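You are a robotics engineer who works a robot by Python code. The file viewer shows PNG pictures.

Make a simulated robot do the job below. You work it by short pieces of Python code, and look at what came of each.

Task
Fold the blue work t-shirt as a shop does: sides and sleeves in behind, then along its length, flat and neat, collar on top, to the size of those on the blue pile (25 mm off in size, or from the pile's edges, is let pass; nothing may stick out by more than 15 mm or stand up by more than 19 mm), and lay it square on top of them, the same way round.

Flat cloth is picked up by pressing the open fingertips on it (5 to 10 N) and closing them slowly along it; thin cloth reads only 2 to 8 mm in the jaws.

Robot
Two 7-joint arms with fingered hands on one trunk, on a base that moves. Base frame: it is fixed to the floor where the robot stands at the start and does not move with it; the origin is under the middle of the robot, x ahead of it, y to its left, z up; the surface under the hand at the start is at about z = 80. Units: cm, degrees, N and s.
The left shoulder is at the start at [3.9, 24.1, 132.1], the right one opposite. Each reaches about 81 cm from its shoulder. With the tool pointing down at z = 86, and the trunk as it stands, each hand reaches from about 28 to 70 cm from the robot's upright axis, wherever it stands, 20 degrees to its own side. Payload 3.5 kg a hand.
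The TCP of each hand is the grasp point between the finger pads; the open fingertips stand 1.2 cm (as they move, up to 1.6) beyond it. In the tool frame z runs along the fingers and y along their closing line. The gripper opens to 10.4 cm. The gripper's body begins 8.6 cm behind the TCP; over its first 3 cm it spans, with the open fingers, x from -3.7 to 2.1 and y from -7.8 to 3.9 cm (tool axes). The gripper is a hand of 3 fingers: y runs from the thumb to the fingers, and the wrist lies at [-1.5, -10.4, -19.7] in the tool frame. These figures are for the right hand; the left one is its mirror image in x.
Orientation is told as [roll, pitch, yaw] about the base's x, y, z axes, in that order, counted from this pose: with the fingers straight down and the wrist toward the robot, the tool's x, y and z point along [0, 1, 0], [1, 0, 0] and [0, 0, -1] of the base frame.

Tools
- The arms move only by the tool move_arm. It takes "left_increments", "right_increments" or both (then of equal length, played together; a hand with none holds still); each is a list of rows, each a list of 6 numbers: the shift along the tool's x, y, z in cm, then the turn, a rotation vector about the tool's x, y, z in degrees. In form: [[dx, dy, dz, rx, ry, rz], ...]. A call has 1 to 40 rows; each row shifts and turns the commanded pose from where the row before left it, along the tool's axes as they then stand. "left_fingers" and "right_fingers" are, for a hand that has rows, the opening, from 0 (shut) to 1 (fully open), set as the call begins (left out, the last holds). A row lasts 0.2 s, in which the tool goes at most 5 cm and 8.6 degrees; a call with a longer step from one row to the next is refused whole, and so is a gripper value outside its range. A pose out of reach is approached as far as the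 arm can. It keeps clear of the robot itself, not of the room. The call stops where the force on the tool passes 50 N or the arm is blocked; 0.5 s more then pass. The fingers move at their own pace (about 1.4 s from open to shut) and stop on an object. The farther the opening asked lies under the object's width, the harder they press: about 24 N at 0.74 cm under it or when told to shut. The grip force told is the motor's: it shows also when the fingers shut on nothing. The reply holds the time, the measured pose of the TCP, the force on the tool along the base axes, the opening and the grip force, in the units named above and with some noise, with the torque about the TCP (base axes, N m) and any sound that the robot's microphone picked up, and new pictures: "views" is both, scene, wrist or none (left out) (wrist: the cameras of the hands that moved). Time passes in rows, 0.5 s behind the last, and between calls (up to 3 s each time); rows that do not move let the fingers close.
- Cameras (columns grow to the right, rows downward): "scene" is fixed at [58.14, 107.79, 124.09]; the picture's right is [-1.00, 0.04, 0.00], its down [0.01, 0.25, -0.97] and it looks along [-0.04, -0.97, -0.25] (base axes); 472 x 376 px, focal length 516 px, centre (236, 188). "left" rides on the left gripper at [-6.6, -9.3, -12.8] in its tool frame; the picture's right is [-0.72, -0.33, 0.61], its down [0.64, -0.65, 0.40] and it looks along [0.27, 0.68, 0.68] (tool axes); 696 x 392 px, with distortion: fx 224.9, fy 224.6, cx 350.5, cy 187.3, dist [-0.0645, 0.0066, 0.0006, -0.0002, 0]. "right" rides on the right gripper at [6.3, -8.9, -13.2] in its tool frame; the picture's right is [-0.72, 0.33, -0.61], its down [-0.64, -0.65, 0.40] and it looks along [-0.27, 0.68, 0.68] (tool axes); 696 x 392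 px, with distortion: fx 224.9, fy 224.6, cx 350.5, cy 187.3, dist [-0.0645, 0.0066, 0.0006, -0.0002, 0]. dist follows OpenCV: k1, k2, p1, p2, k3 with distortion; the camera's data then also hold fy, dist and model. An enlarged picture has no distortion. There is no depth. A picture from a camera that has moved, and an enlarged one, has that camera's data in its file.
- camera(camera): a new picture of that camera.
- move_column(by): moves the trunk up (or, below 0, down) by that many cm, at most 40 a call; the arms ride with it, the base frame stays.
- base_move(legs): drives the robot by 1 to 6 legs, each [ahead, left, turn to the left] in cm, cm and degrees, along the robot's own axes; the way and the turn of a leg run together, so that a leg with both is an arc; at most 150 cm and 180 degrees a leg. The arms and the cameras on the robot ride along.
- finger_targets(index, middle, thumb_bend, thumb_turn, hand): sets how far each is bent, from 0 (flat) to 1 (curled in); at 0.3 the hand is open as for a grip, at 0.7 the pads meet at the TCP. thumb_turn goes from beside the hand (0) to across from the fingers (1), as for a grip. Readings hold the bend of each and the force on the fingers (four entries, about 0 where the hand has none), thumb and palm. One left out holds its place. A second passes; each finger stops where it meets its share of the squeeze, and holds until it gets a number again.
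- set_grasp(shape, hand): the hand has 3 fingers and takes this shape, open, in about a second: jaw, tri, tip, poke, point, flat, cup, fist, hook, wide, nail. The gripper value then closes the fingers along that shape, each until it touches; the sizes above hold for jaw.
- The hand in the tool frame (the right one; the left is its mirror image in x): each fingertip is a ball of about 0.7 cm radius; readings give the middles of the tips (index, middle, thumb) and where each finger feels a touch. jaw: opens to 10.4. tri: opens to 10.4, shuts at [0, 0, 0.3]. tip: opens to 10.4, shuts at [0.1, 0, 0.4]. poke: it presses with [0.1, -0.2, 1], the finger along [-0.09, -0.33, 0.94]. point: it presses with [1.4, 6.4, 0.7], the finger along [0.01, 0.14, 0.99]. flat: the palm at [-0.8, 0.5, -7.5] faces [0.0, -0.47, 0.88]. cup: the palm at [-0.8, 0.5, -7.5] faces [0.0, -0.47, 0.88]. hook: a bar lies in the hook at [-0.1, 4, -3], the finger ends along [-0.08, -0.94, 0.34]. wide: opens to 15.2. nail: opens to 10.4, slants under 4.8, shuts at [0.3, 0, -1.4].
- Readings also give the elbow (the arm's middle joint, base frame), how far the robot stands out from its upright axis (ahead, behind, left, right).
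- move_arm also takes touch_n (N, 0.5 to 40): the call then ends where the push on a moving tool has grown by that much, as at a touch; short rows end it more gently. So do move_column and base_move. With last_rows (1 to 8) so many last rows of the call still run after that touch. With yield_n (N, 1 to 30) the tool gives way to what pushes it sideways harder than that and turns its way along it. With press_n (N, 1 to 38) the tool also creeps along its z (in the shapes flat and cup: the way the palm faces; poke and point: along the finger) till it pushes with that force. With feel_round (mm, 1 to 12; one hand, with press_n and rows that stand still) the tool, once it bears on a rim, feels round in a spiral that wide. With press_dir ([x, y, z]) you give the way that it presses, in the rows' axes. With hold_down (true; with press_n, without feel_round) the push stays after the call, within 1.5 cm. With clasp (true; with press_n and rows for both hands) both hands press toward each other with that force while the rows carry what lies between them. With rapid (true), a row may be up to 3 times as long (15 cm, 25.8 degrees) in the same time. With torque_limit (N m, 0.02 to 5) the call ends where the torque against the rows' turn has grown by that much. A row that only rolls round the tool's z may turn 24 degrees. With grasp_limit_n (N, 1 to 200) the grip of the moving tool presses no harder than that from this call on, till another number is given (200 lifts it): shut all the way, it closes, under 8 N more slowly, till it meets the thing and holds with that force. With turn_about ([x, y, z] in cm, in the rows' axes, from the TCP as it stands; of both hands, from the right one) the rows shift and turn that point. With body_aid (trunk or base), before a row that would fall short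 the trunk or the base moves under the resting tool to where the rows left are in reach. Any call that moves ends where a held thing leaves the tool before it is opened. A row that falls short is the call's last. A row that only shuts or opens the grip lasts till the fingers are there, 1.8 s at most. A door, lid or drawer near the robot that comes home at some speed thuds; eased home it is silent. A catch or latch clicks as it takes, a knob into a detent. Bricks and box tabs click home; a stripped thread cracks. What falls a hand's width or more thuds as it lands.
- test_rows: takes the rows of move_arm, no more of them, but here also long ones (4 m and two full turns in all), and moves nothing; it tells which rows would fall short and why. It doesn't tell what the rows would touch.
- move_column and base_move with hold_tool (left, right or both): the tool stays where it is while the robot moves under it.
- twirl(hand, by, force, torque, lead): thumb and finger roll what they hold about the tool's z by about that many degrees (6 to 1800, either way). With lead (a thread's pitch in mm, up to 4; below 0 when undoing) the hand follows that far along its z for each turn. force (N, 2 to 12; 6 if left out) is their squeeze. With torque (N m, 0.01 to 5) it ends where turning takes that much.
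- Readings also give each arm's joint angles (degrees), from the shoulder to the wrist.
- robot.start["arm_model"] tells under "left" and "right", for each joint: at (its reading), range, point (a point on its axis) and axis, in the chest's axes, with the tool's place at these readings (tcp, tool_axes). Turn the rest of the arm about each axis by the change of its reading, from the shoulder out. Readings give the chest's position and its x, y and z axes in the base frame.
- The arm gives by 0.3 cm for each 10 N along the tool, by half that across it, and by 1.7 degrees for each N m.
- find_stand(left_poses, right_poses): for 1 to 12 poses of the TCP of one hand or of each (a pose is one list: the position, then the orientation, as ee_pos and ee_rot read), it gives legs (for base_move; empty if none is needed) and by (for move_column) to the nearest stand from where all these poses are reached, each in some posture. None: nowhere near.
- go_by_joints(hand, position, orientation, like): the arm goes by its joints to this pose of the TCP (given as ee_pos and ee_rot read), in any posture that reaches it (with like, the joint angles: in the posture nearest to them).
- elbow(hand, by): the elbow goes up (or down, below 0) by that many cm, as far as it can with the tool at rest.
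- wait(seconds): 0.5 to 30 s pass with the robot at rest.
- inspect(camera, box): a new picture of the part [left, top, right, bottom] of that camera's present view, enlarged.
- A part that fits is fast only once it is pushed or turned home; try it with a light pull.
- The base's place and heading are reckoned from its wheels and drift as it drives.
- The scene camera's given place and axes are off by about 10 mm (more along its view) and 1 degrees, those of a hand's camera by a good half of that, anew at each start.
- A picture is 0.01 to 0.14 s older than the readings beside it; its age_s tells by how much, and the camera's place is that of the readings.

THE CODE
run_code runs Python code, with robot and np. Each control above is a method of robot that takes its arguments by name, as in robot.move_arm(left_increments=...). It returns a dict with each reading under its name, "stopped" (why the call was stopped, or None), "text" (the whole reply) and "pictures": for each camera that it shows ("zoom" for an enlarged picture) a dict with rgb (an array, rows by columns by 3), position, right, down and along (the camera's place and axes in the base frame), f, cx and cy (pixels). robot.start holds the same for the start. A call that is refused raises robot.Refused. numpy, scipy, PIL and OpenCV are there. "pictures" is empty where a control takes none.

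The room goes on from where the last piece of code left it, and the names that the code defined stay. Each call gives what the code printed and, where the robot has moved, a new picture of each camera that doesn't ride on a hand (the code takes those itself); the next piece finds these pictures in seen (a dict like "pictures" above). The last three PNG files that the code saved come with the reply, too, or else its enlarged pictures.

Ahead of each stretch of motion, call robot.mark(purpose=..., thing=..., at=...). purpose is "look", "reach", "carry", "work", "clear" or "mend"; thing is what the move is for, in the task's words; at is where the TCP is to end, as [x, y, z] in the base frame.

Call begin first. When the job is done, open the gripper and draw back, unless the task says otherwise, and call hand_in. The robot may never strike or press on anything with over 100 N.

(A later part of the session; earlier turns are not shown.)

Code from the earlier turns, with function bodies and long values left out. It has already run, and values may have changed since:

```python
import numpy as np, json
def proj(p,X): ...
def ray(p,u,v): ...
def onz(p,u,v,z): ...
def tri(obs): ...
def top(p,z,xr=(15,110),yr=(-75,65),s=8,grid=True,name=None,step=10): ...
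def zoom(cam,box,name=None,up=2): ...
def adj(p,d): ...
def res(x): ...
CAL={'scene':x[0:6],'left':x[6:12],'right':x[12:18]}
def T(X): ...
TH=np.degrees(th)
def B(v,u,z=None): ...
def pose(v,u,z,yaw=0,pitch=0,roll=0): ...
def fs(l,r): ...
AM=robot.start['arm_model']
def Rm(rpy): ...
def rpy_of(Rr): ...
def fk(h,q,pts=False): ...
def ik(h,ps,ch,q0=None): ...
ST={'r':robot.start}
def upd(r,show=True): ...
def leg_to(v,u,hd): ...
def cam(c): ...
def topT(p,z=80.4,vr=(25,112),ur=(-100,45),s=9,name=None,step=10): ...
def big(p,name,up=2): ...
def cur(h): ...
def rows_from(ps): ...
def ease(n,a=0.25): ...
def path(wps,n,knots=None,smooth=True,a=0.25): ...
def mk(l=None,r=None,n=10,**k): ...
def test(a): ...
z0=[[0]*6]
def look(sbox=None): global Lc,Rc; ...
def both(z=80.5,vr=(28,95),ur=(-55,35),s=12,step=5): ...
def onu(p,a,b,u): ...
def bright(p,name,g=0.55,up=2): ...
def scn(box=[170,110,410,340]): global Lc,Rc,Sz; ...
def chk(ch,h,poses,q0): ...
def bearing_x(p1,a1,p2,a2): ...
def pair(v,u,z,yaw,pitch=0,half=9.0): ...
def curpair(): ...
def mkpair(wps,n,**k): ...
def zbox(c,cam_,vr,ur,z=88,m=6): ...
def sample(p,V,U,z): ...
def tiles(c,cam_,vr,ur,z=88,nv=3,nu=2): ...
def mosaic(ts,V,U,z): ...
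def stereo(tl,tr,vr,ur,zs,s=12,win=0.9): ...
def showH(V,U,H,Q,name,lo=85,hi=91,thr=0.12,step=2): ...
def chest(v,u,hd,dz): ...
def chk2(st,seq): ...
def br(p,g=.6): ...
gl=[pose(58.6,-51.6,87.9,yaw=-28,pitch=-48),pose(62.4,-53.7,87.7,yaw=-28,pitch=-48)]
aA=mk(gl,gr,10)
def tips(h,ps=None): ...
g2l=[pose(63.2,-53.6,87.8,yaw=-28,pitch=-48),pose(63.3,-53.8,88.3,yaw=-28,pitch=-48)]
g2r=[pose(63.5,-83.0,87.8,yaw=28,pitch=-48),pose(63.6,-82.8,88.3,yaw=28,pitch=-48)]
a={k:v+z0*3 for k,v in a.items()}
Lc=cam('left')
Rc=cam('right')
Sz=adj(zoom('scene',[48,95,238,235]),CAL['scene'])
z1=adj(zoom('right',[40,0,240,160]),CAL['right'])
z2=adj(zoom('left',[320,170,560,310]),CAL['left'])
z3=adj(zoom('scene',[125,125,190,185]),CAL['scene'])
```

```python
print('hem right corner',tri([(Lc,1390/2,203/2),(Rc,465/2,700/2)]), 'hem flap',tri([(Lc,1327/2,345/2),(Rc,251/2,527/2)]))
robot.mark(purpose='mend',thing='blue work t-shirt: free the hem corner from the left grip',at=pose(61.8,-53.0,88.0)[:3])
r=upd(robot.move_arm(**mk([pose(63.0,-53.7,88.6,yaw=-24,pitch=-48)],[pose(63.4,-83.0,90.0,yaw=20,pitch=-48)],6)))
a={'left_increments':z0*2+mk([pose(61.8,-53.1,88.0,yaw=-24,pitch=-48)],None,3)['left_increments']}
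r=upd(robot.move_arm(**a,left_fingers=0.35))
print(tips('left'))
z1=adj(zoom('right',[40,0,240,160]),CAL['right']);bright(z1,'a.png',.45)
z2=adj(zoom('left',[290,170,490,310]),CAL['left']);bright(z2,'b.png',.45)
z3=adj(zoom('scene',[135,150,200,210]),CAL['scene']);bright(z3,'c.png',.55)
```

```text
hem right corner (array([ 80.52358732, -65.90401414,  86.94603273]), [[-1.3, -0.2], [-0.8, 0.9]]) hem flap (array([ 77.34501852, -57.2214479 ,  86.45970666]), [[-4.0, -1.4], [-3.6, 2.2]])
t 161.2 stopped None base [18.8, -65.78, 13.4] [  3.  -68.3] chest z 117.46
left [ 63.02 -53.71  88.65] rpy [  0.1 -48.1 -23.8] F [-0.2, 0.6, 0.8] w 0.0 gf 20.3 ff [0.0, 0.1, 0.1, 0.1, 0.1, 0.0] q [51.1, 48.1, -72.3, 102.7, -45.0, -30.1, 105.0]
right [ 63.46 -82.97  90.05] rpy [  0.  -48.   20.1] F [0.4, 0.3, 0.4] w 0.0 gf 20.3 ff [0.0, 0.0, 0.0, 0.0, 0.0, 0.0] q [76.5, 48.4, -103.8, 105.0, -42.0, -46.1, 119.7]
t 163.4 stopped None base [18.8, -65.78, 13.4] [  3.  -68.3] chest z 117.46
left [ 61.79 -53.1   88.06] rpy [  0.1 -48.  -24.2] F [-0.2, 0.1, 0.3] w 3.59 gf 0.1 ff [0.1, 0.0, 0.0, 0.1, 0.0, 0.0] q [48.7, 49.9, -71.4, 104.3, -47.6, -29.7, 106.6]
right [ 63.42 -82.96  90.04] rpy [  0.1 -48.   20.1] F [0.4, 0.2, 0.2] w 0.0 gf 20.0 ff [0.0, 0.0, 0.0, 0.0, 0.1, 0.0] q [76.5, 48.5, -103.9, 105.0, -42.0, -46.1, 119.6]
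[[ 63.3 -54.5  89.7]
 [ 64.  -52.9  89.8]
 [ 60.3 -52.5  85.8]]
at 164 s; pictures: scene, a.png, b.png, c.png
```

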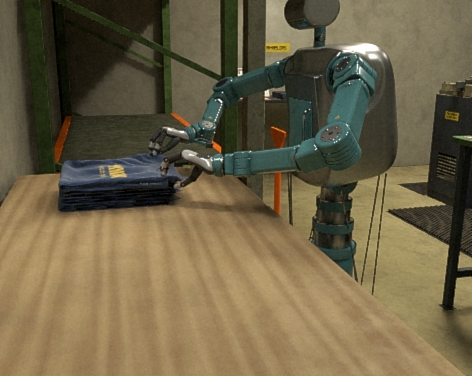

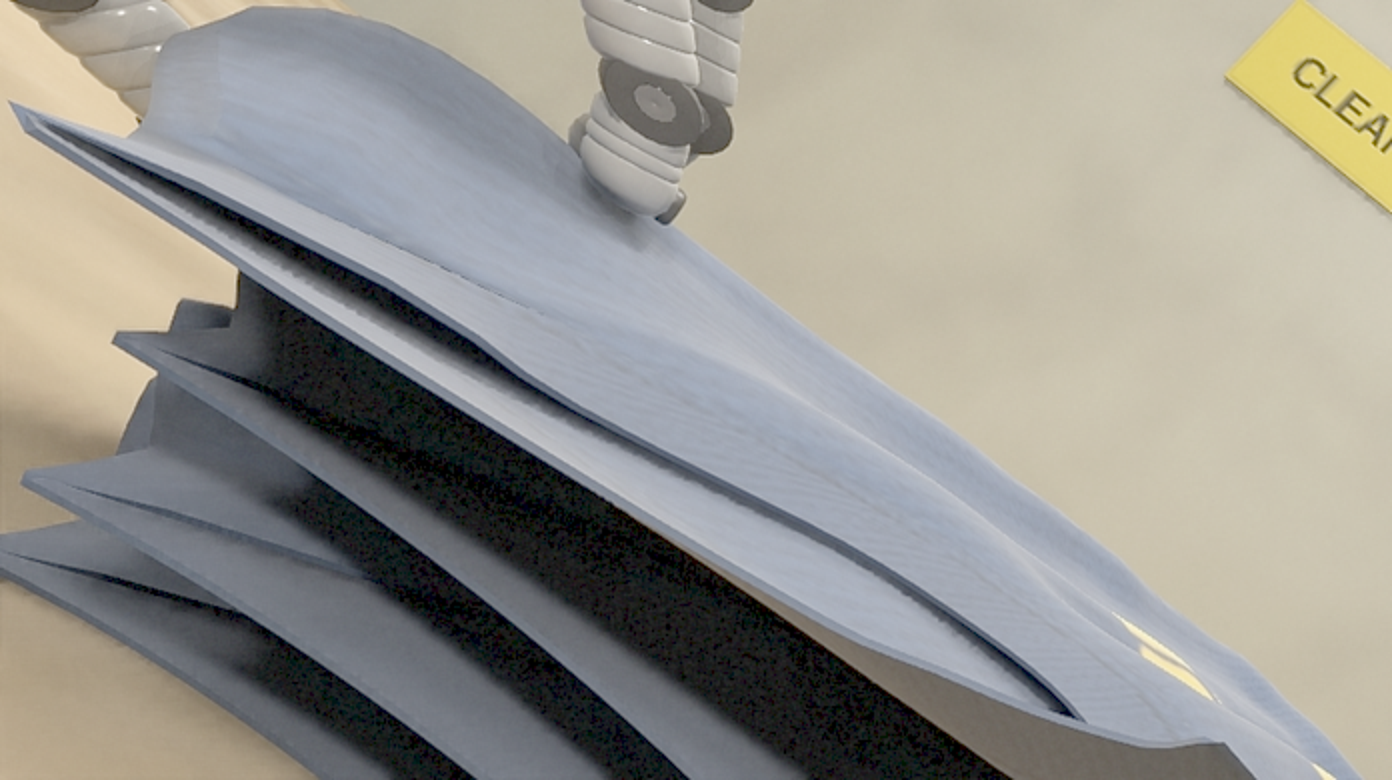

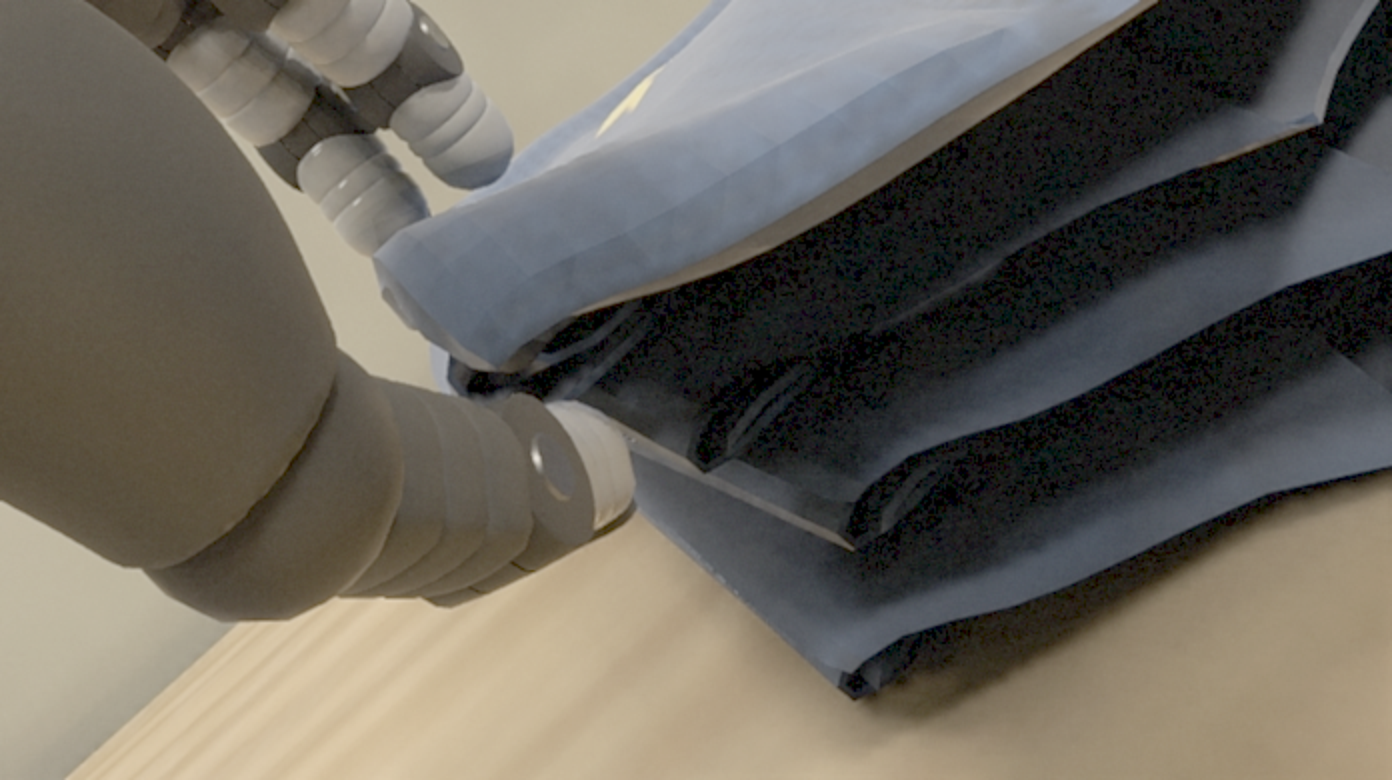

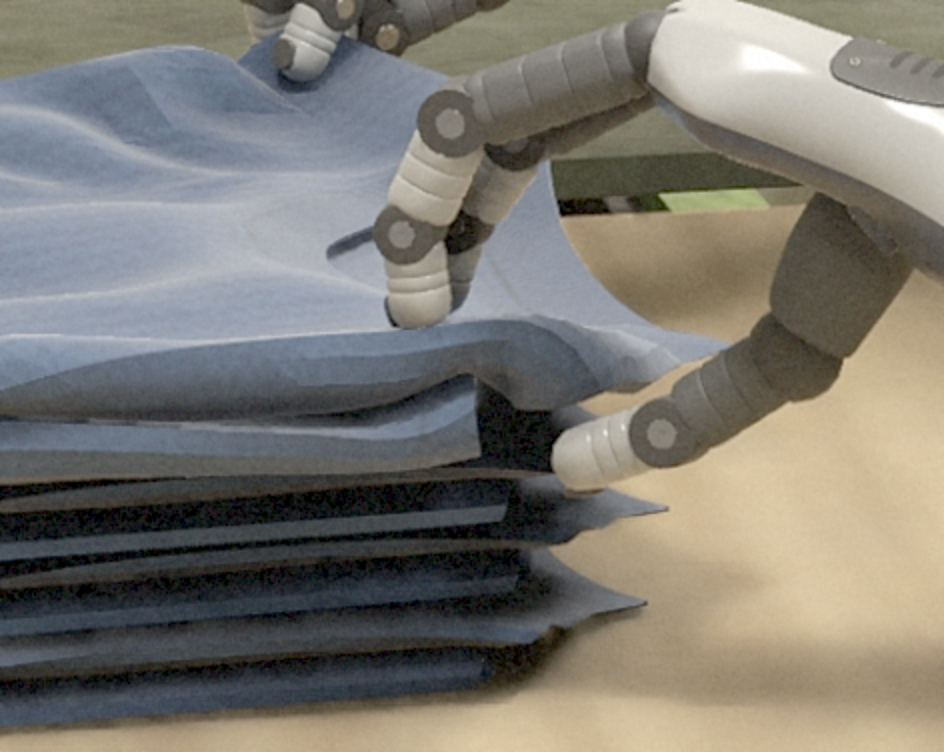

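```python
print(ST['r']['t'], T(cur('left')[:3]))
a=mk([pose(61.3,-53.7,88.7,yaw=-24,pitch=-48)],None,3)
a={k:v+z0*5 for k,v in a.items()}
r=upd(robot.move_arm(**a,left_fingers=0,grasp_limit_n=20))
robot.mark(purpose='mend',thing='blue work t-shirt: lift it off the pile by the shoulders',at=pose(64,-53.5,100)[:3])
r=upd(robot.move_arm(**mk([pose(63.6,-53.5,100,yaw=-15,pitch=-48)],[pose(65.4,-83.0,99,yaw=15,pitch=-48)],7)))
Lc=cam('left');Rc=cam('right');bright(Lc,'a.png',.55);bright(Rc,'b.png',.55)
Sz=adj(zoom('scene',[48,95,238,235]),CAL['scene']);bright(Sz,'c.png',.7)
```

```text
163.4 [ 61.78626716 -53.10148106  88.06      ]
t 165.8 stopped None base [18.8, -65.78, 13.4] [  3.  -68.3] chest z 117.45
left [ 61.36 -53.71  88.68] rpy [  0.2 -48.  -24.3] F [-0.2, 0.4, 0.0] w 0.0 gf 20.4 ff [0.0, 0.1, 0.0, 0.0, 0.0, 0.2] q [49.4, 50.0, -72.1, 106.3, -45.1, -31.3, 104.2]
right [ 63.42 -82.96  90.03] rpy [  0.1 -48.   20.1] F [0.0, 0.3, 0.3] w 0.0 gf 20.0 ff [0.1, 0.0, 0.1, 0.0, 0.0, 0.0] q [76.5, 48.5, -103.9, 105.0, -42.0, -46.1, 119.6]
t 167.9 stopped None base [18.8, -65.78, 13.4] [  3.  -68.3] chest z 117.41
left [ 63.58 -53.44 100.  ] rpy [ -0.2 -47.9 -15. ] F [-0.1, -0.1, -0.8] w 0.0 gf 19.8 ff [0.0, 0.0, 0.1, 0.1, 0.0, 0.0] q [66.4, 50.9, -74.3, 117.8, -15.2, -49.2, 85.2]
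right [ 65.4  -82.99  99.03] rpy [  0.1 -48.1  14.6] F [-0.5, 0.0, 0.2] w 0.0 gf 19.9 ff [0.1, 0.0, 0.0, 0.0, 0.1, 0.0] q [88.5, 49.1, -102.1, 112.7, -20.5, -51.6, 106.0]
at 168 s; pictures: scene, a.png, b.png, c.png
```

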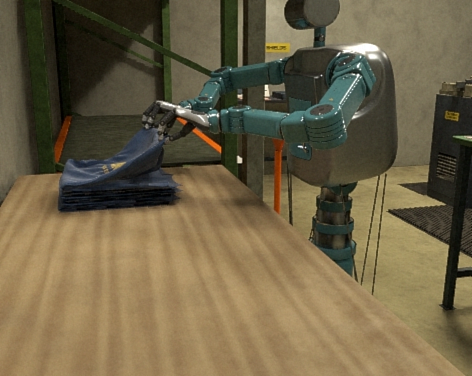

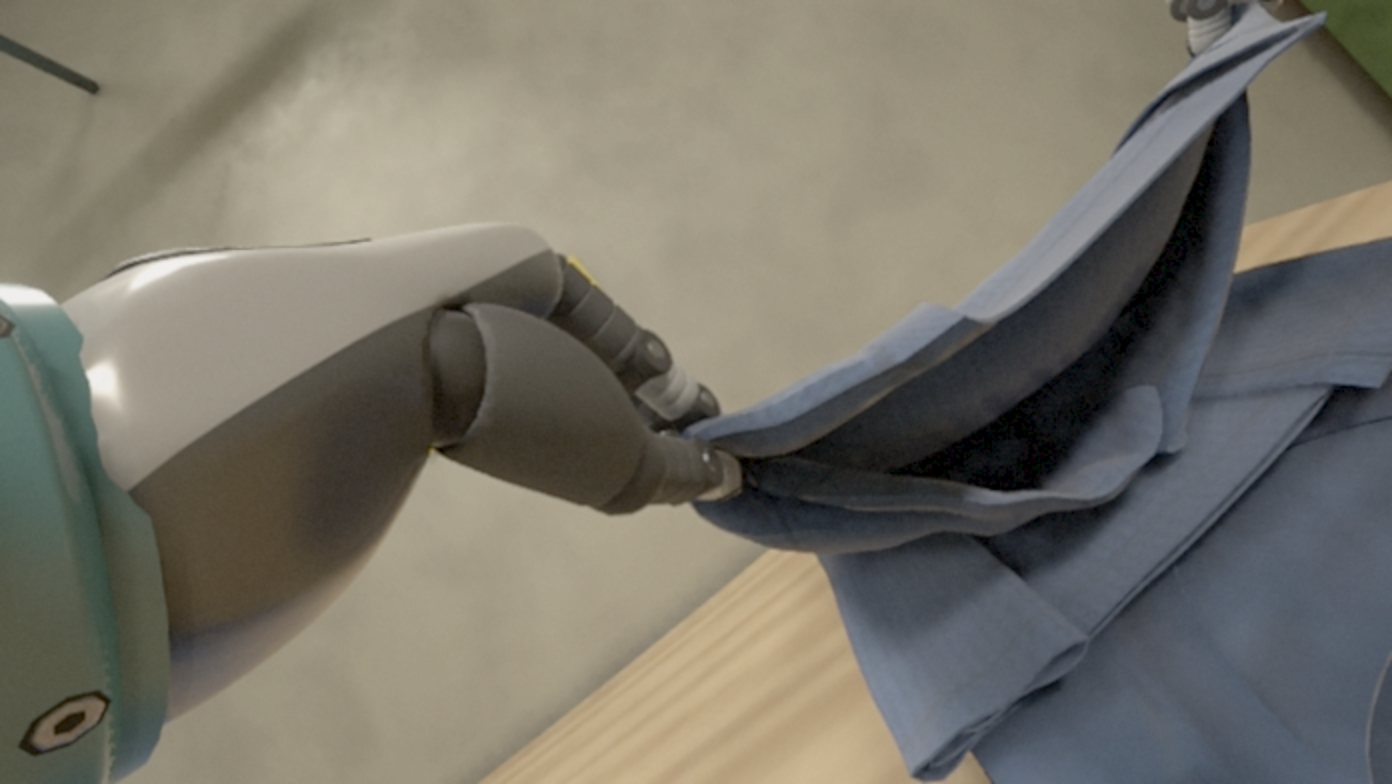

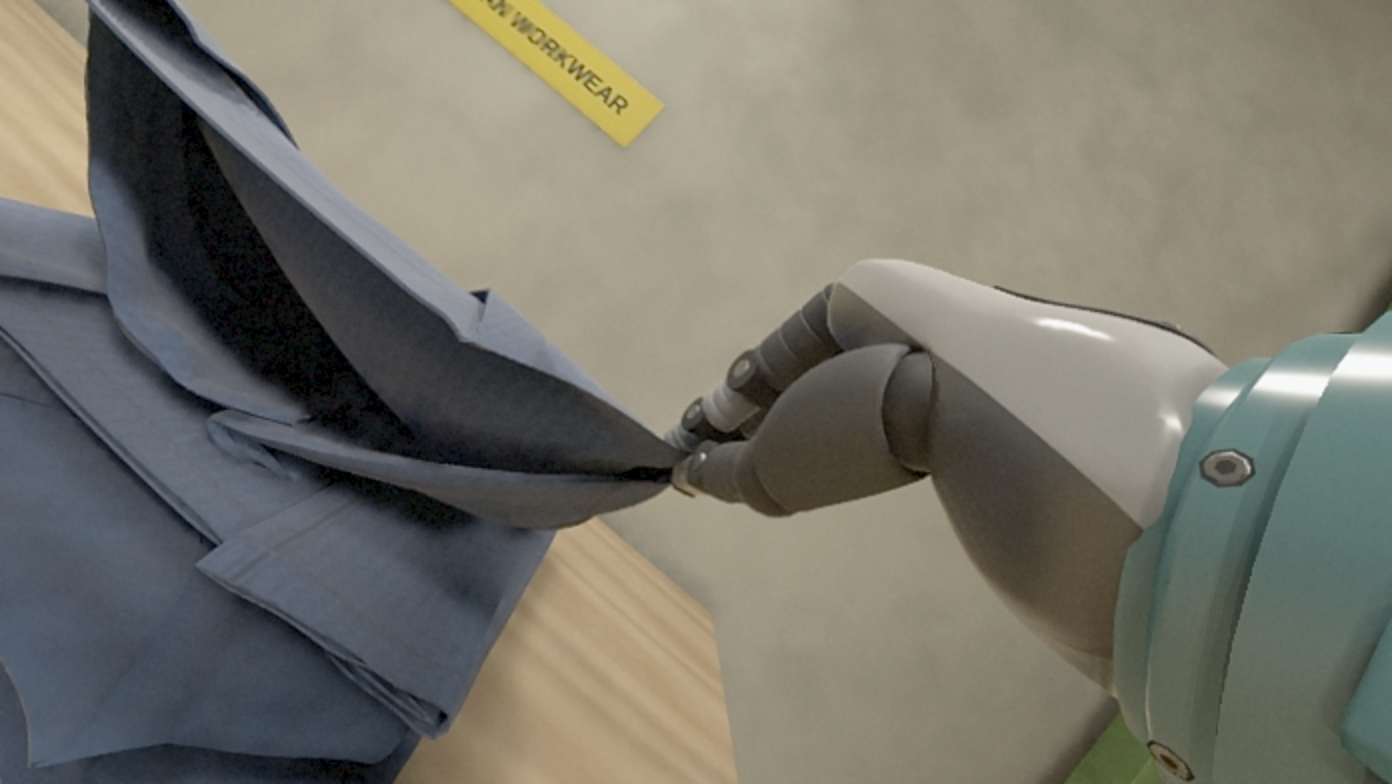

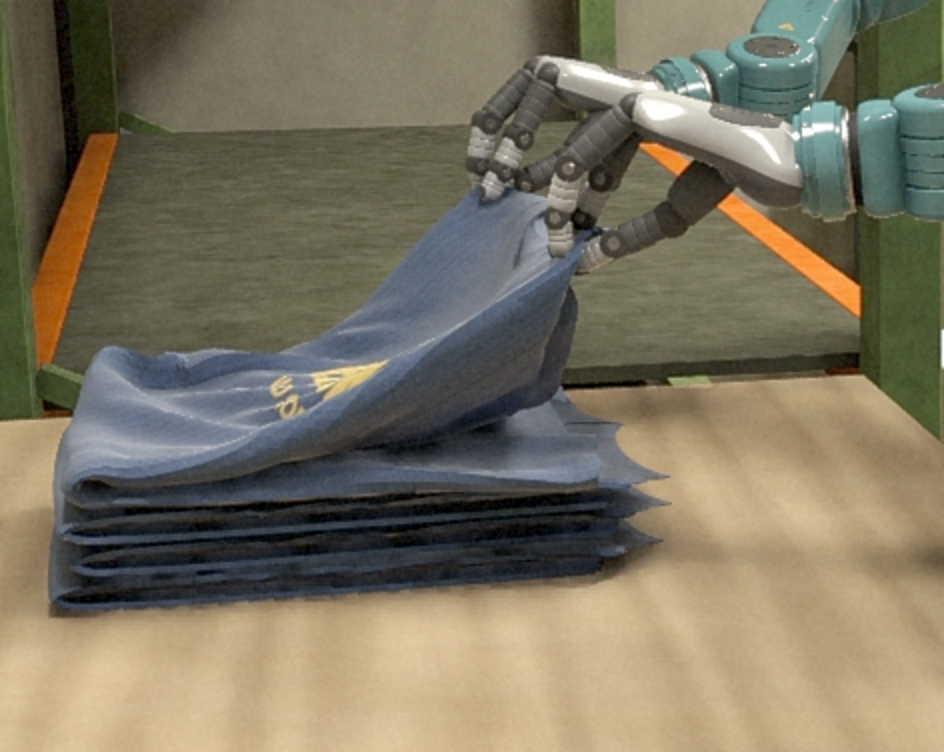

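```python
a=mk([pose(69,-53.2,111,yaw=-8,pitch=-48),pose(75,-52.8,120,yaw=-5,pitch=-45)],[pose(70,-82.7,110.5,yaw=8,pitch=-48),pose(75.5,-82.5,120,yaw=5,pitch=-45)],12); test(a)
r=upd(robot.move_arm(**a))
Lc=cam('left');Rc=cam('right');bright(Lc,'a.png',.55);bright(Rc,'b.png',.55)
Sz=adj(zoom('scene',[28,45,238,235]),CAL['scene']);bright(Sz,'c.png',.7)
```

```text
every row is in reach
left fingertips at the last pose, as now bent (base frame): [[85.7, -34.6, 119.8], [85.5, -32.8, 119.8], [84.7, -33.9, 119.0]]
right fingertips at the last pose, as now bent (base frame): [[92.7, -61.8, 119.9], [93.1, -63.5, 119.9], [92.6, -62.9, 119.5]]
t 171.3 stopped None base [18.8, -65.78, 13.4] [  3.  -68.3] chest z 117.47
left [ 74.97 -52.69 120.03] rpy [  0.1 -45.1  -5. ] F [-0.1, -0.4, -1.1] w 0.0 gf 20.2 ff [0.0, 0.0, 0.0, 0.0, 0.1, 0.1] q [97.2, 34.4, -69.8, 90.4, 22.4, -56.9, 60.7]
right [ 75.4  -82.44 120.04] rpy [ -0.1 -45.5   5.1] F [-0.1, 0.3, -0.2] w 0.0 gf 20.0 ff [0.0, 0.1, 0.0, 0.0, 0.0, 0.0] q [116.1, 33.9, -97.9, 88.7, 25.9, -49.8, 80.6]
at 173 s; pictures: scene, a.png, b.png, c.png
```

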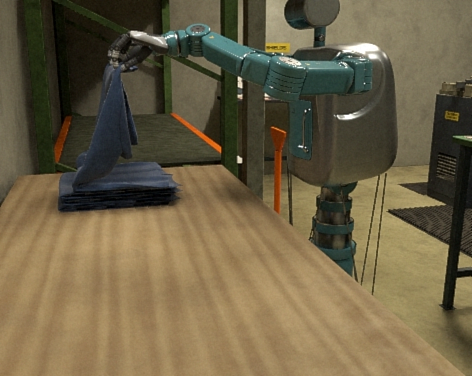

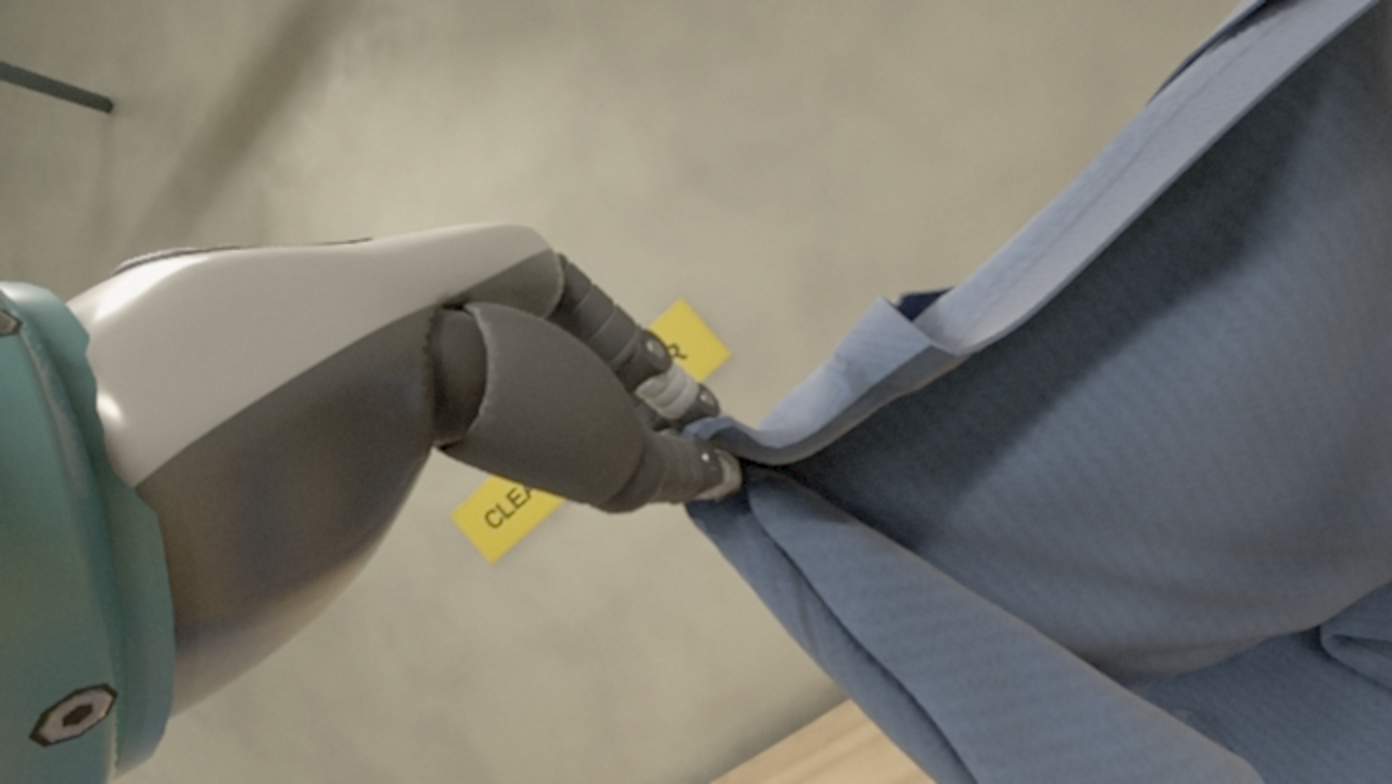

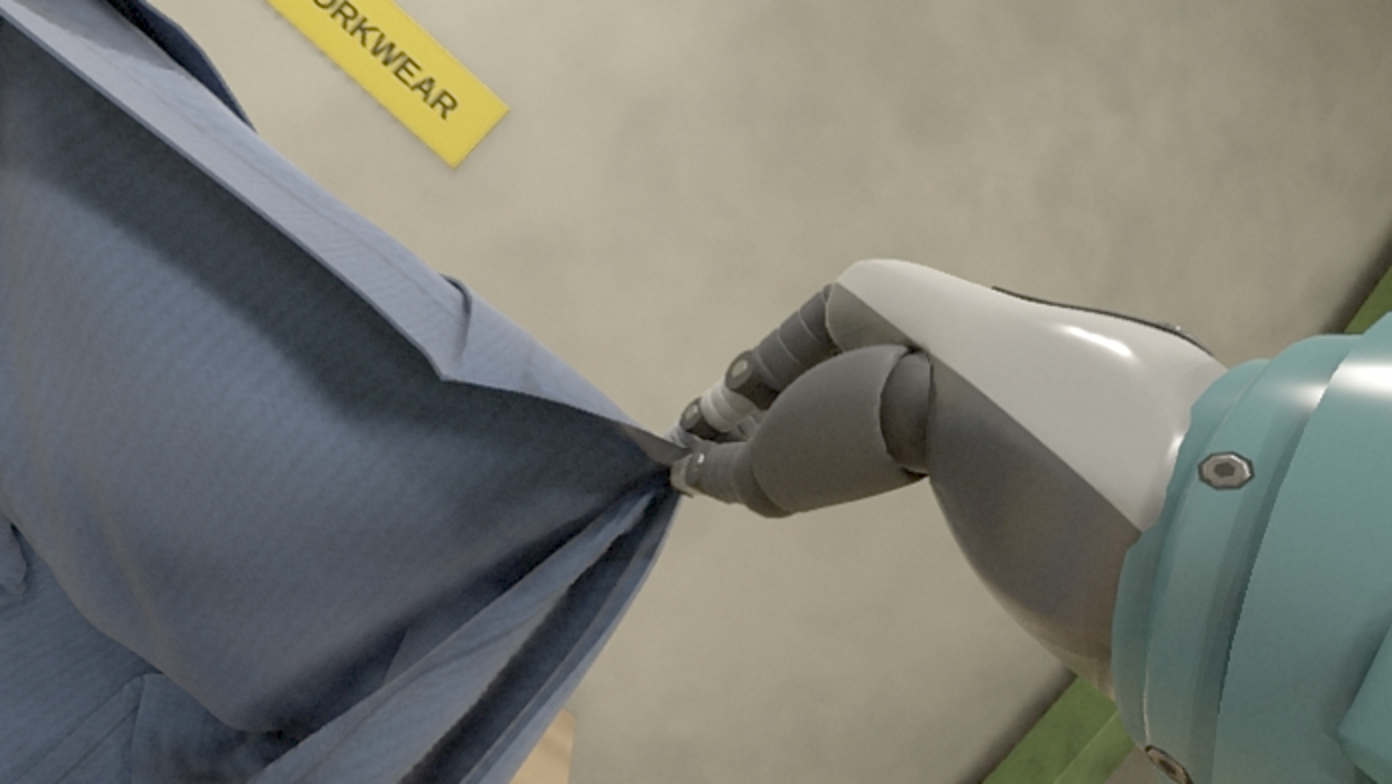

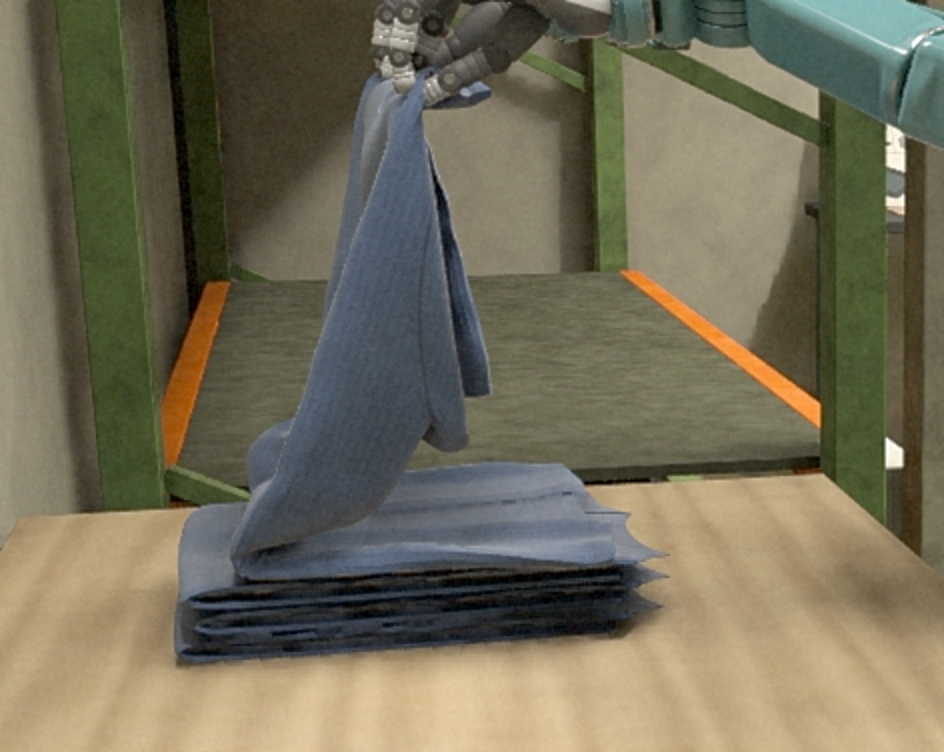

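```python
def chk3(st,seq,q0s=None):
    ch=chest(*st); out=[]
    for i,h in enumerate(['left','right']):
        q=ST['r'][h+'_joint angles'] if q0s is None else q0s[i]
        o,q=chk(ch,h,[pair(*w)[i] for w in seq],np.array(q,float)); print('  ',st,h,o); out.append(q)
    return out
print(AM['left']['range'])
for hd in (60,72):
  for pt in (-45,-60):
    print(hd,pt)
    chk3((15,-76,hd,24),[(58,-40,152,75,pt,14.8),(54,-42,147,88,pt,14.8),(53,-30,135,90,pt,14.8),(53,-16,122,90,-35,14.8)])
  chk3((15,-35,hd,-8),[(53,-16,122,90,-35,14.8),(53,-2,108,90,-35,14.8),(53,12,94,90,-25,14.8),(53,23,83,90,-10,14.8)])
  chk3((15,-42,hd,-8),[(53,-10,116,90,-35,14.8),(53,-2,108,90,-35,14.8),(53,12,94,90,-25,14.8),(53,23,83,90,-10,14.8)])
```

```text
[[-66.0, 170.0], [-23.0, 147.0], [-147.0, 147.0], [2.0, 144.0], [-164.0, 164.0], [-115.0, 115.0], [-172.0, 172.0]]
60 -45
   (15, -76, 60, 24) left [(0.0, 99, -113, [15, -40, 164]), (0.3, 100, -113, [19, -49, 170]), (0.0, 89, -102, [19, -44, 162]), (0.0, 52, -72, [16, -41, 151])]
   (15, -76, 60, 24) right [(0.0, 110, -18, [66, -93, 159]), (0.0, 106, -2, [67, -92, 157]), (0.0, 74, 4, [65, -78, 147]), (5.6, 11, 20, [52, -62, 145])]
60 -60
   (15, -76, 60, 24) left [(0.0, 100, -113, [15, -41, 146]), (0.0, 98, -113, [15, -51, 136]), (0.0, 83, -99, [9, -48, 133]), (0.0, 52, -72, [11, -46, 136])]
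   (15, -76, 60, 24) right [(0.0, 112, -21, [66, -94, 156]), (0.2, 106, -16, [66, -92, 153]), (1.9, 76, -30, [65, -78, 148]), (7.3, 34, -3, [55, -65, 145])]
   (15, -35, 60, -8) left [(4.9, 104, -109, [15, -15, 148]), (1.1, 106, -113, [21, -4, 135]), (0.0, 91, -89, [19, 3, 127]), (0.0, 57, -60, [16, 5, 119])]
   (15, -35, 60, -8) right [(0.0, 124, -44, [63, -60, 120]), (0.0, 112, -8, [68, -49, 123]), (0.0, 71, -6, [66, -32, 118]), (5.4, 11, -24, [53, -18, 112])]
   (15, -42, 60, -8) left [(0.0, 104, -113, [19, -14, 141]), (0.0, 104, -103, [20, -10, 137]), (0.0, 83, -79, [17, -3, 128]), (0.0, 30, -49, [16, -4, 115])]
   (15, -42, 60, -8) right [(0.0, 114, -19, [68, -58, 125]), (0.0, 100, -12, [69, -50, 122]), (0.0, 46, -22, [61, -32, 113]), (10.7, 11, -22, [51, -24, 113])]
72 -45
   (15, -76, 72, 24) left [(0.0, 90, -109, [12, -43, 156]), (2.5, 98, -113, [14, -47, 167]), (0.0, 78, -103, [14, -45, 157]), (0.5, 23, -62, [13, -48, 143])]
   (15, -76, 72, 24) right [(0.0, 120, -22, [67, -93, 155]), (0.0, 116, -4, [67, -92, 156]), (0.0, 89, -1, [67, -79, 146]), (1.4, 11, -27, [54, -58, 144])]
72 -60
   (15, -76, 72, 24) left [(0.0, 91, -110, [12, -43, 153]), (0.7, 92, -113, [13, -51, 139]), (0.0, 71, -98, [9, -50, 136]), (0.5, 23, -62, [13, -48, 143])]
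   (15, -76, 72, 24) right [(0.0, 121, -16, [66, -94, 151]), (0.1, 115, -18, [67, -92, 154]), (0.6, 86, -35, [68, -77, 149]), (4.2, 44, -5, [60, -63, 145])]
   (15, -35, 72, -8) left [(6.6, 105, -97, [10, -19, 150]), (3.7, 103, -113, [15, -2, 132]), (0.0, 77, -90, [14, 0, 123]), (0.0, 21, -57, [15, -4, 112])]
   (15, -35, 72, -8) right [(0.0, 127, -64, [62, -54, 113]), (0.0, 120, -24, [66, -50, 116]), (0.0, 86, -8, [69, -32, 118]), (1.4, 11, -28, [55, -14, 112])]
   (15, -42, 72, -8) left [(2.6, 103, -113, [14, -12, 138]), (0.0, 93, -112, [15, -9, 130]), (0.0, 67, -81, [12, -5, 121]), (3.4, 11, -45, [15, -10, 112])]
   (15, -42, 72, -8) right [(0.0, 122, -27, [67, -57, 122]), (0.0, 111, -9, [70, -49, 124]), (0.0, 68, 0, [66, -31, 120]), (6.4, 11, -20, [53, -19, 113])]
at 173 s; pictures: none, as the robot has not moved
```

```python
robot.mark(purpose='mend',thing='blue work t-shirt: lift it off the pile by the shoulders',at=pose(75,-52.7,160)[:3])
r=upd(robot.move_column(by=40))
Sz=adj(zoom('scene',[0,0,260,235]),CAL['scene']);bright(Sz,'c.png',.7)
print(curpair())
for hd in (62,68):
  chk3((15,-78,hd,25),[(58,-40,154,78,-55,14.8),(54,-42,148,88,-50,14.8),(53,-34,139,90,-45,14.8),(53,-23,128,90,-40,14.8)])
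```

```text
t 178.6 stopped None base [18.8, -65.78, 13.4] [  3.  -68.3] chest z 157.5
left [ 75.   -52.69 159.87] rpy [  0.  -45.1  -4.9] F [-0.5, -0.4, -1.0] w 0.0 gf 19.5 ff [0.0, 0.1, 0.0, 0.0, 0.0, 0.1] q [73.4, 16.2, -37.7, 72.6, 13.6, -53.3, 31.6]
right [ 75.52 -82.53 159.91] rpy [ -0.1 -45.3   5. ] F [-0.3, 0.1, -0.6] w 0.0 gf 19.9 ff [0.0, 0.0, 0.0, 0.0, 0.0, 0.0] q [78.9, 18.8, -49.1, 70.0, 16.4, -50.4, 40.4]
[np.float64(75.25992630725517), np.float64(-67.60637020448976), np.float64(159.89), np.float64(1.0129793473771849), -45.2, np.float64(14.923652367969446)]
   (15, -78, 62, 25) left [(0.0, 96, -108, [15, -46, 145]), (0.0, 98, -113, [15, -53, 138]), (0.0, 92, -103, [11, -52, 135]), (0.0, 68, -82, [9, -50, 135])]
   (15, -78, 62, 25) right [(0.0, 107, -15, [67, -92, 152]), (0.0, 105, -3, [67, -92, 153]), (0.0, 85, 0, [66, -83, 150]), (0.0, 23, 23, [57, -66, 147])]
   (15, -78, 68, 25) left [(0.0, 91, -105, [14, -47, 146]), (0.1, 94, -113, [14, -53, 140]), (0.0, 86, -102, [10, -52, 137]), (0.0, 59, -81, [9, -50, 138])]
   (15, -78, 68, 25) right [(0.0, 112, -35, [64, -87, 141]), (0.0, 110, -32, [63, -89, 140]), (0.0, 91, -32, [61, -81, 137]), (0.0, 45, -31, [55, -68, 139])]
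at 179 s; pictures: scene, c.png
```

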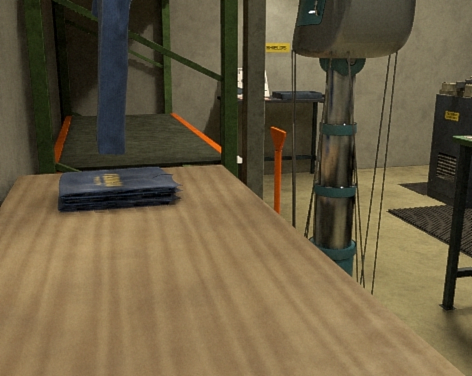

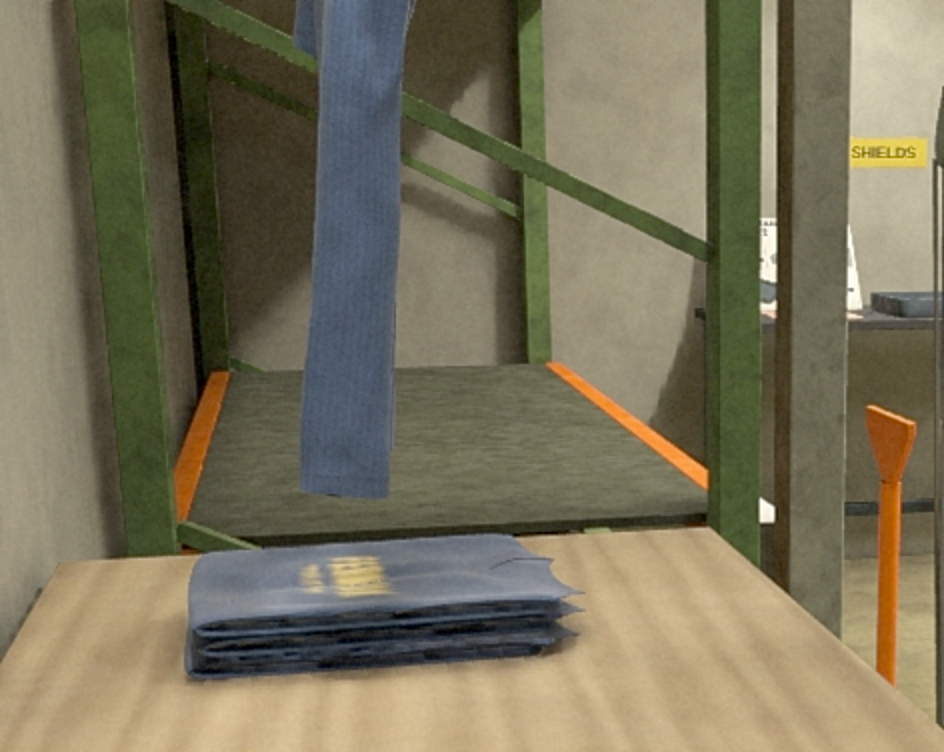

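```python
print(T(onu(Sz,385/2,497/2,-54)) if True else '')
robot.mark(purpose='mend',thing='blue work t-shirt: carry it back to the free table',at=pose(42,-40,155)[:3])
def mkpair2(wps,n,dy=(0,0),**k):
    W=path([curpair()]+[list(w) for w in wps],n,**k)
    c0=curpair(); e0=[cur('left')[5]-TH-c0[3],cur('right')[5]-TH-c0[3]]
    out={}
    for i,h in enumerate(['left','right']):
        P=[cur(h)]
        for j,w in enumerate(W[1:]):
            p=pair(*w)[i]; s=(j+1)/(len(W)-1); p[5]+=e0[i]*(1-s)+dy[i]*s; P.append(p)
        out[h+'_increments']=rows_from(P)
    return out
a=mkpair2([(54,-90,155,14,-54,14.8)],14); test(a)
r=upd(robot.move_arm(**a))
lg=leg_to(15,-78,65); print(lg)
r=upd(robot.base_move(legs=[lg]))
print(np.round(curpair(),1))
Sz=adj(zoom('scene',[0,0,330,263]),CAL['scene']);bright(Sz,'c.png',.7)
```

```text
[ 61.11501328 -70.15366667  96.12148083]
every row is in reach
left fingertips at the last pose, as now bent (base frame): [[67.4, -62.4, 155.1], [66.7, -60.8, 155.1], [66.3, -62.0, 154.1]]
right fingertips at the last pose, as now bent (base frame): [[80.2, -87.2, 155.2], [80.9, -88.8, 155.1], [80.3, -88.3, 154.7]]
t 182.9 stopped None base [18.8, -65.78, 13.4] [  3.  -68.3] chest z 157.43
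left [ 50.42 -75.71 155.18] rpy [  0.  -53.8  14.1] F [0.6, 0.0, -1.6] w 0.0 gf 20.2 ff [0.0, 0.1, 0.0, 0.0, 0.0, 0.0] q [70.4, -13.1, -73.1, 96.9, -30.1, -115.0, 64.6]
right [  57.48 -104.32  155.16] rpy [ -0.1 -54.   14. ] F [0.4, 0.0, 0.0] w 0.0 gf 19.7 ff [0.0, 0.0, 0.0, 0.1, 0.0, 0.1] q [35.4, 78.4, -27.0, 112.8, 30.8, -17.8, 52.1]
[5.244721677421617, -15.414739516862138, 65.06091230262305]
t 186.4 stopped None base [32.21, -72.19, 78.3] [ 14.5 -77.7] chest z 157.43
left [ 41.97 -37.63 155.18] rpy [  0.  -53.8  78.7] F [0.3, 0.3, -1.5] w 0.0 gf 19.9 ff [0.0, 0.0, 0.0, 0.0, 0.0, 0.0] q [70.5, -13.0, -73.1, 96.9, -30.0, -115.0, 64.6]
right [ 70.85 -43.53 155.15] rpy [ -0.1 -53.9  78.5] F [0.0, 0.2, 0.4] w 0.0 gf 19.9 ff [0.0, 0.0, 0.0, 0.0, 0.0, 0.1] q [35.5, 78.4, -27.1, 112.8, 30.9, -18.0, 52.1]
[ 56.4 -40.6 155.2  78.5 -53.8  14.7]
at 187 s; pictures: scene, c.png
```

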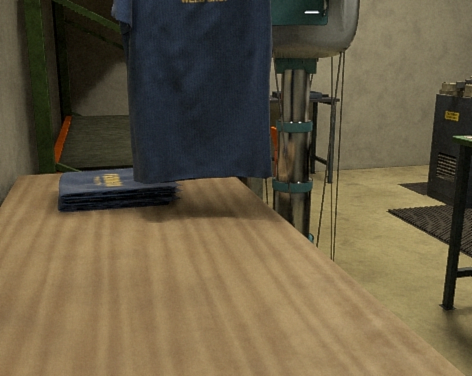

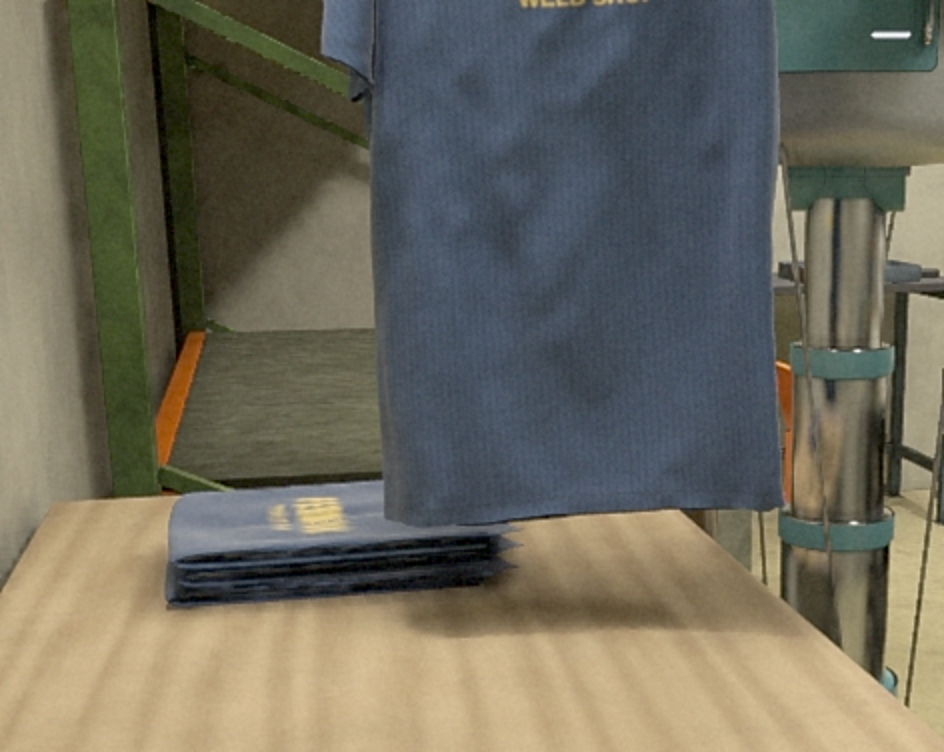

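```python
robot.mark(purpose='mend',thing='blue work t-shirt: lay it face down on the table',at=pose(40,24,83)[:3])
a=mkpair2([(55,-42.5,147,87,-50,14.7),(54.5,-34,138,90,-45,14.7),(54,-23.5,127,90,-38,14.7)],16); test(a)
r=upd(robot.move_arm(**a))
Sz=adj(zoom('scene',[60,0,390,263]),CAL['scene']);bright(Sz,'c.png',.7)
```

```text
left hand would fall short: row 4, 5 (row 4: the arm would meet the robot's body; short by 0.4 cm and 0.0 degrees; another posture of the arm reaches the last pose; with body_aid the robot looks for a place from which the rows are in reach)
left fingertips at the last pose, as now bent (base frame): [[44.4, -13.3, 126.8], [42.6, -13.4, 126.9], [43.7, -14.4, 126.1]]
right fingertips at the last pose, as now bent (base frame): [[71.5, -6.8, 126.8], [73.2, -6.5, 126.8], [72.6, -7.1, 126.5]]
t 189.5 stopped None base [32.21, -72.19, 78.3] [ 14.5 -77.7] chest z 157.38
left [ 40.57 -41.29 149.19] rpy [  0.2 -51.2  85.2] F [0.3, 0.6, -1.5] w 0.0 gf 20.0 ff [0.0, 0.0, 0.1, 0.1, 0.0, 0.0] q [51.5, -20.6, -71.2, 94.2, -52.8, -115.3, 57.2]
right [ 69.79 -43.56 148.87] rpy [  0.1 -51.   85.7] F [0.0, 0.5, -0.7] w 0.0 gf 20.6 ff [0.0, 0.0, 0.1, 0.0, 0.0, 0.0] q [36.3, 80.1, -38.3, 108.5, 34.9, -4.4, 47.1]
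at 190 s; pictures: scene, c.png
```

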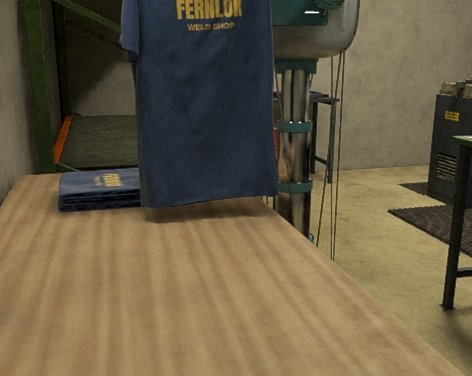

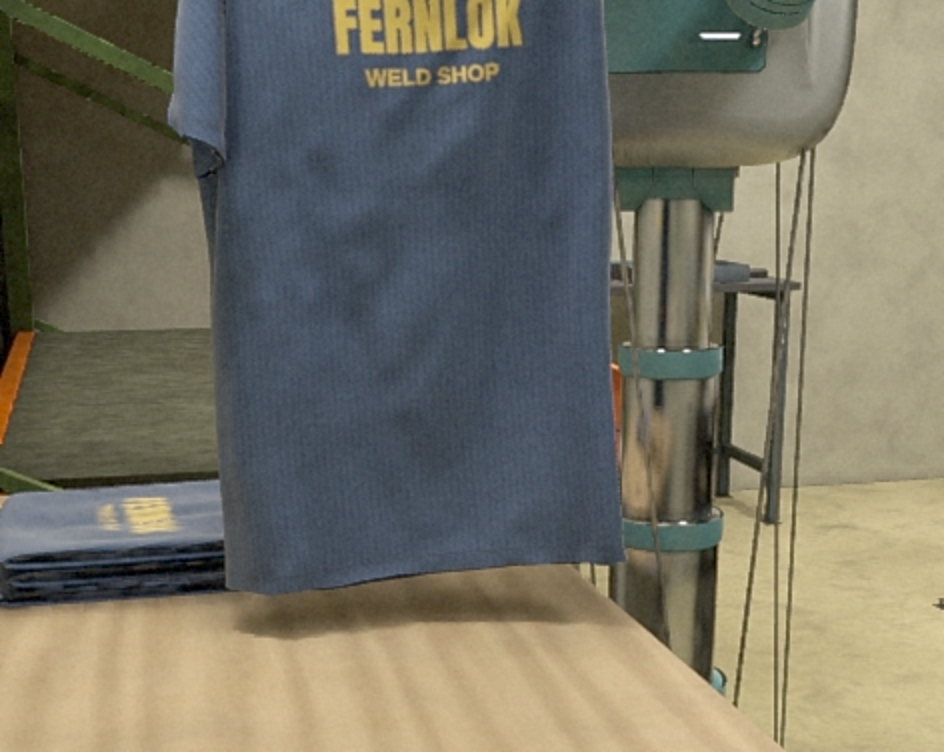

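```python
def go(a,**k):
    t=robot.test_rows(**a)['text']
    if not t.startswith('every row'):
        print('NOT MOVED:',t); return None
    return upd(robot.move_arm(**a,**k))
a=mkpair2([(55,-38.5,145,87,-49,14.7),(54.5,-32,137,89,-45,14.7),(54,-23.5,127,90,-38,14.7)],13)
r=go(a)
Sz=adj(zoom('scene',[60,0,390,263]),CAL['scene']);bright(Sz,'c.png',.7)
```

```text
t 195.4 stopped None base [32.21, -72.2, 78.3] [ 14.5 -77.7] chest z 157.44
left [ 39.31 -23.57 127.02] rpy [ -0.3 -38.2  90.3] F [0.6, -0.1, -1.6] w 0.0 gf 20.6 ff [0.0, 0.0, 0.0, 0.1, 0.0, 0.2] q [58.2, -6.9, -85.3, 58.7, -16.5, -89.9, 99.7]
right [ 68.74 -23.6  126.99] rpy [  0.1 -38.   90.1] F [-1.6, 1.0, 0.0] w 0.0 gf 19.9 ff [0.0, 0.1, 0.0, 0.1, 0.1, 0.0] q [71.4, 25.4, -104.4, 29.1, 34.3, 23.4, 59.5]
at 196 s; pictures: scene, c.png
```

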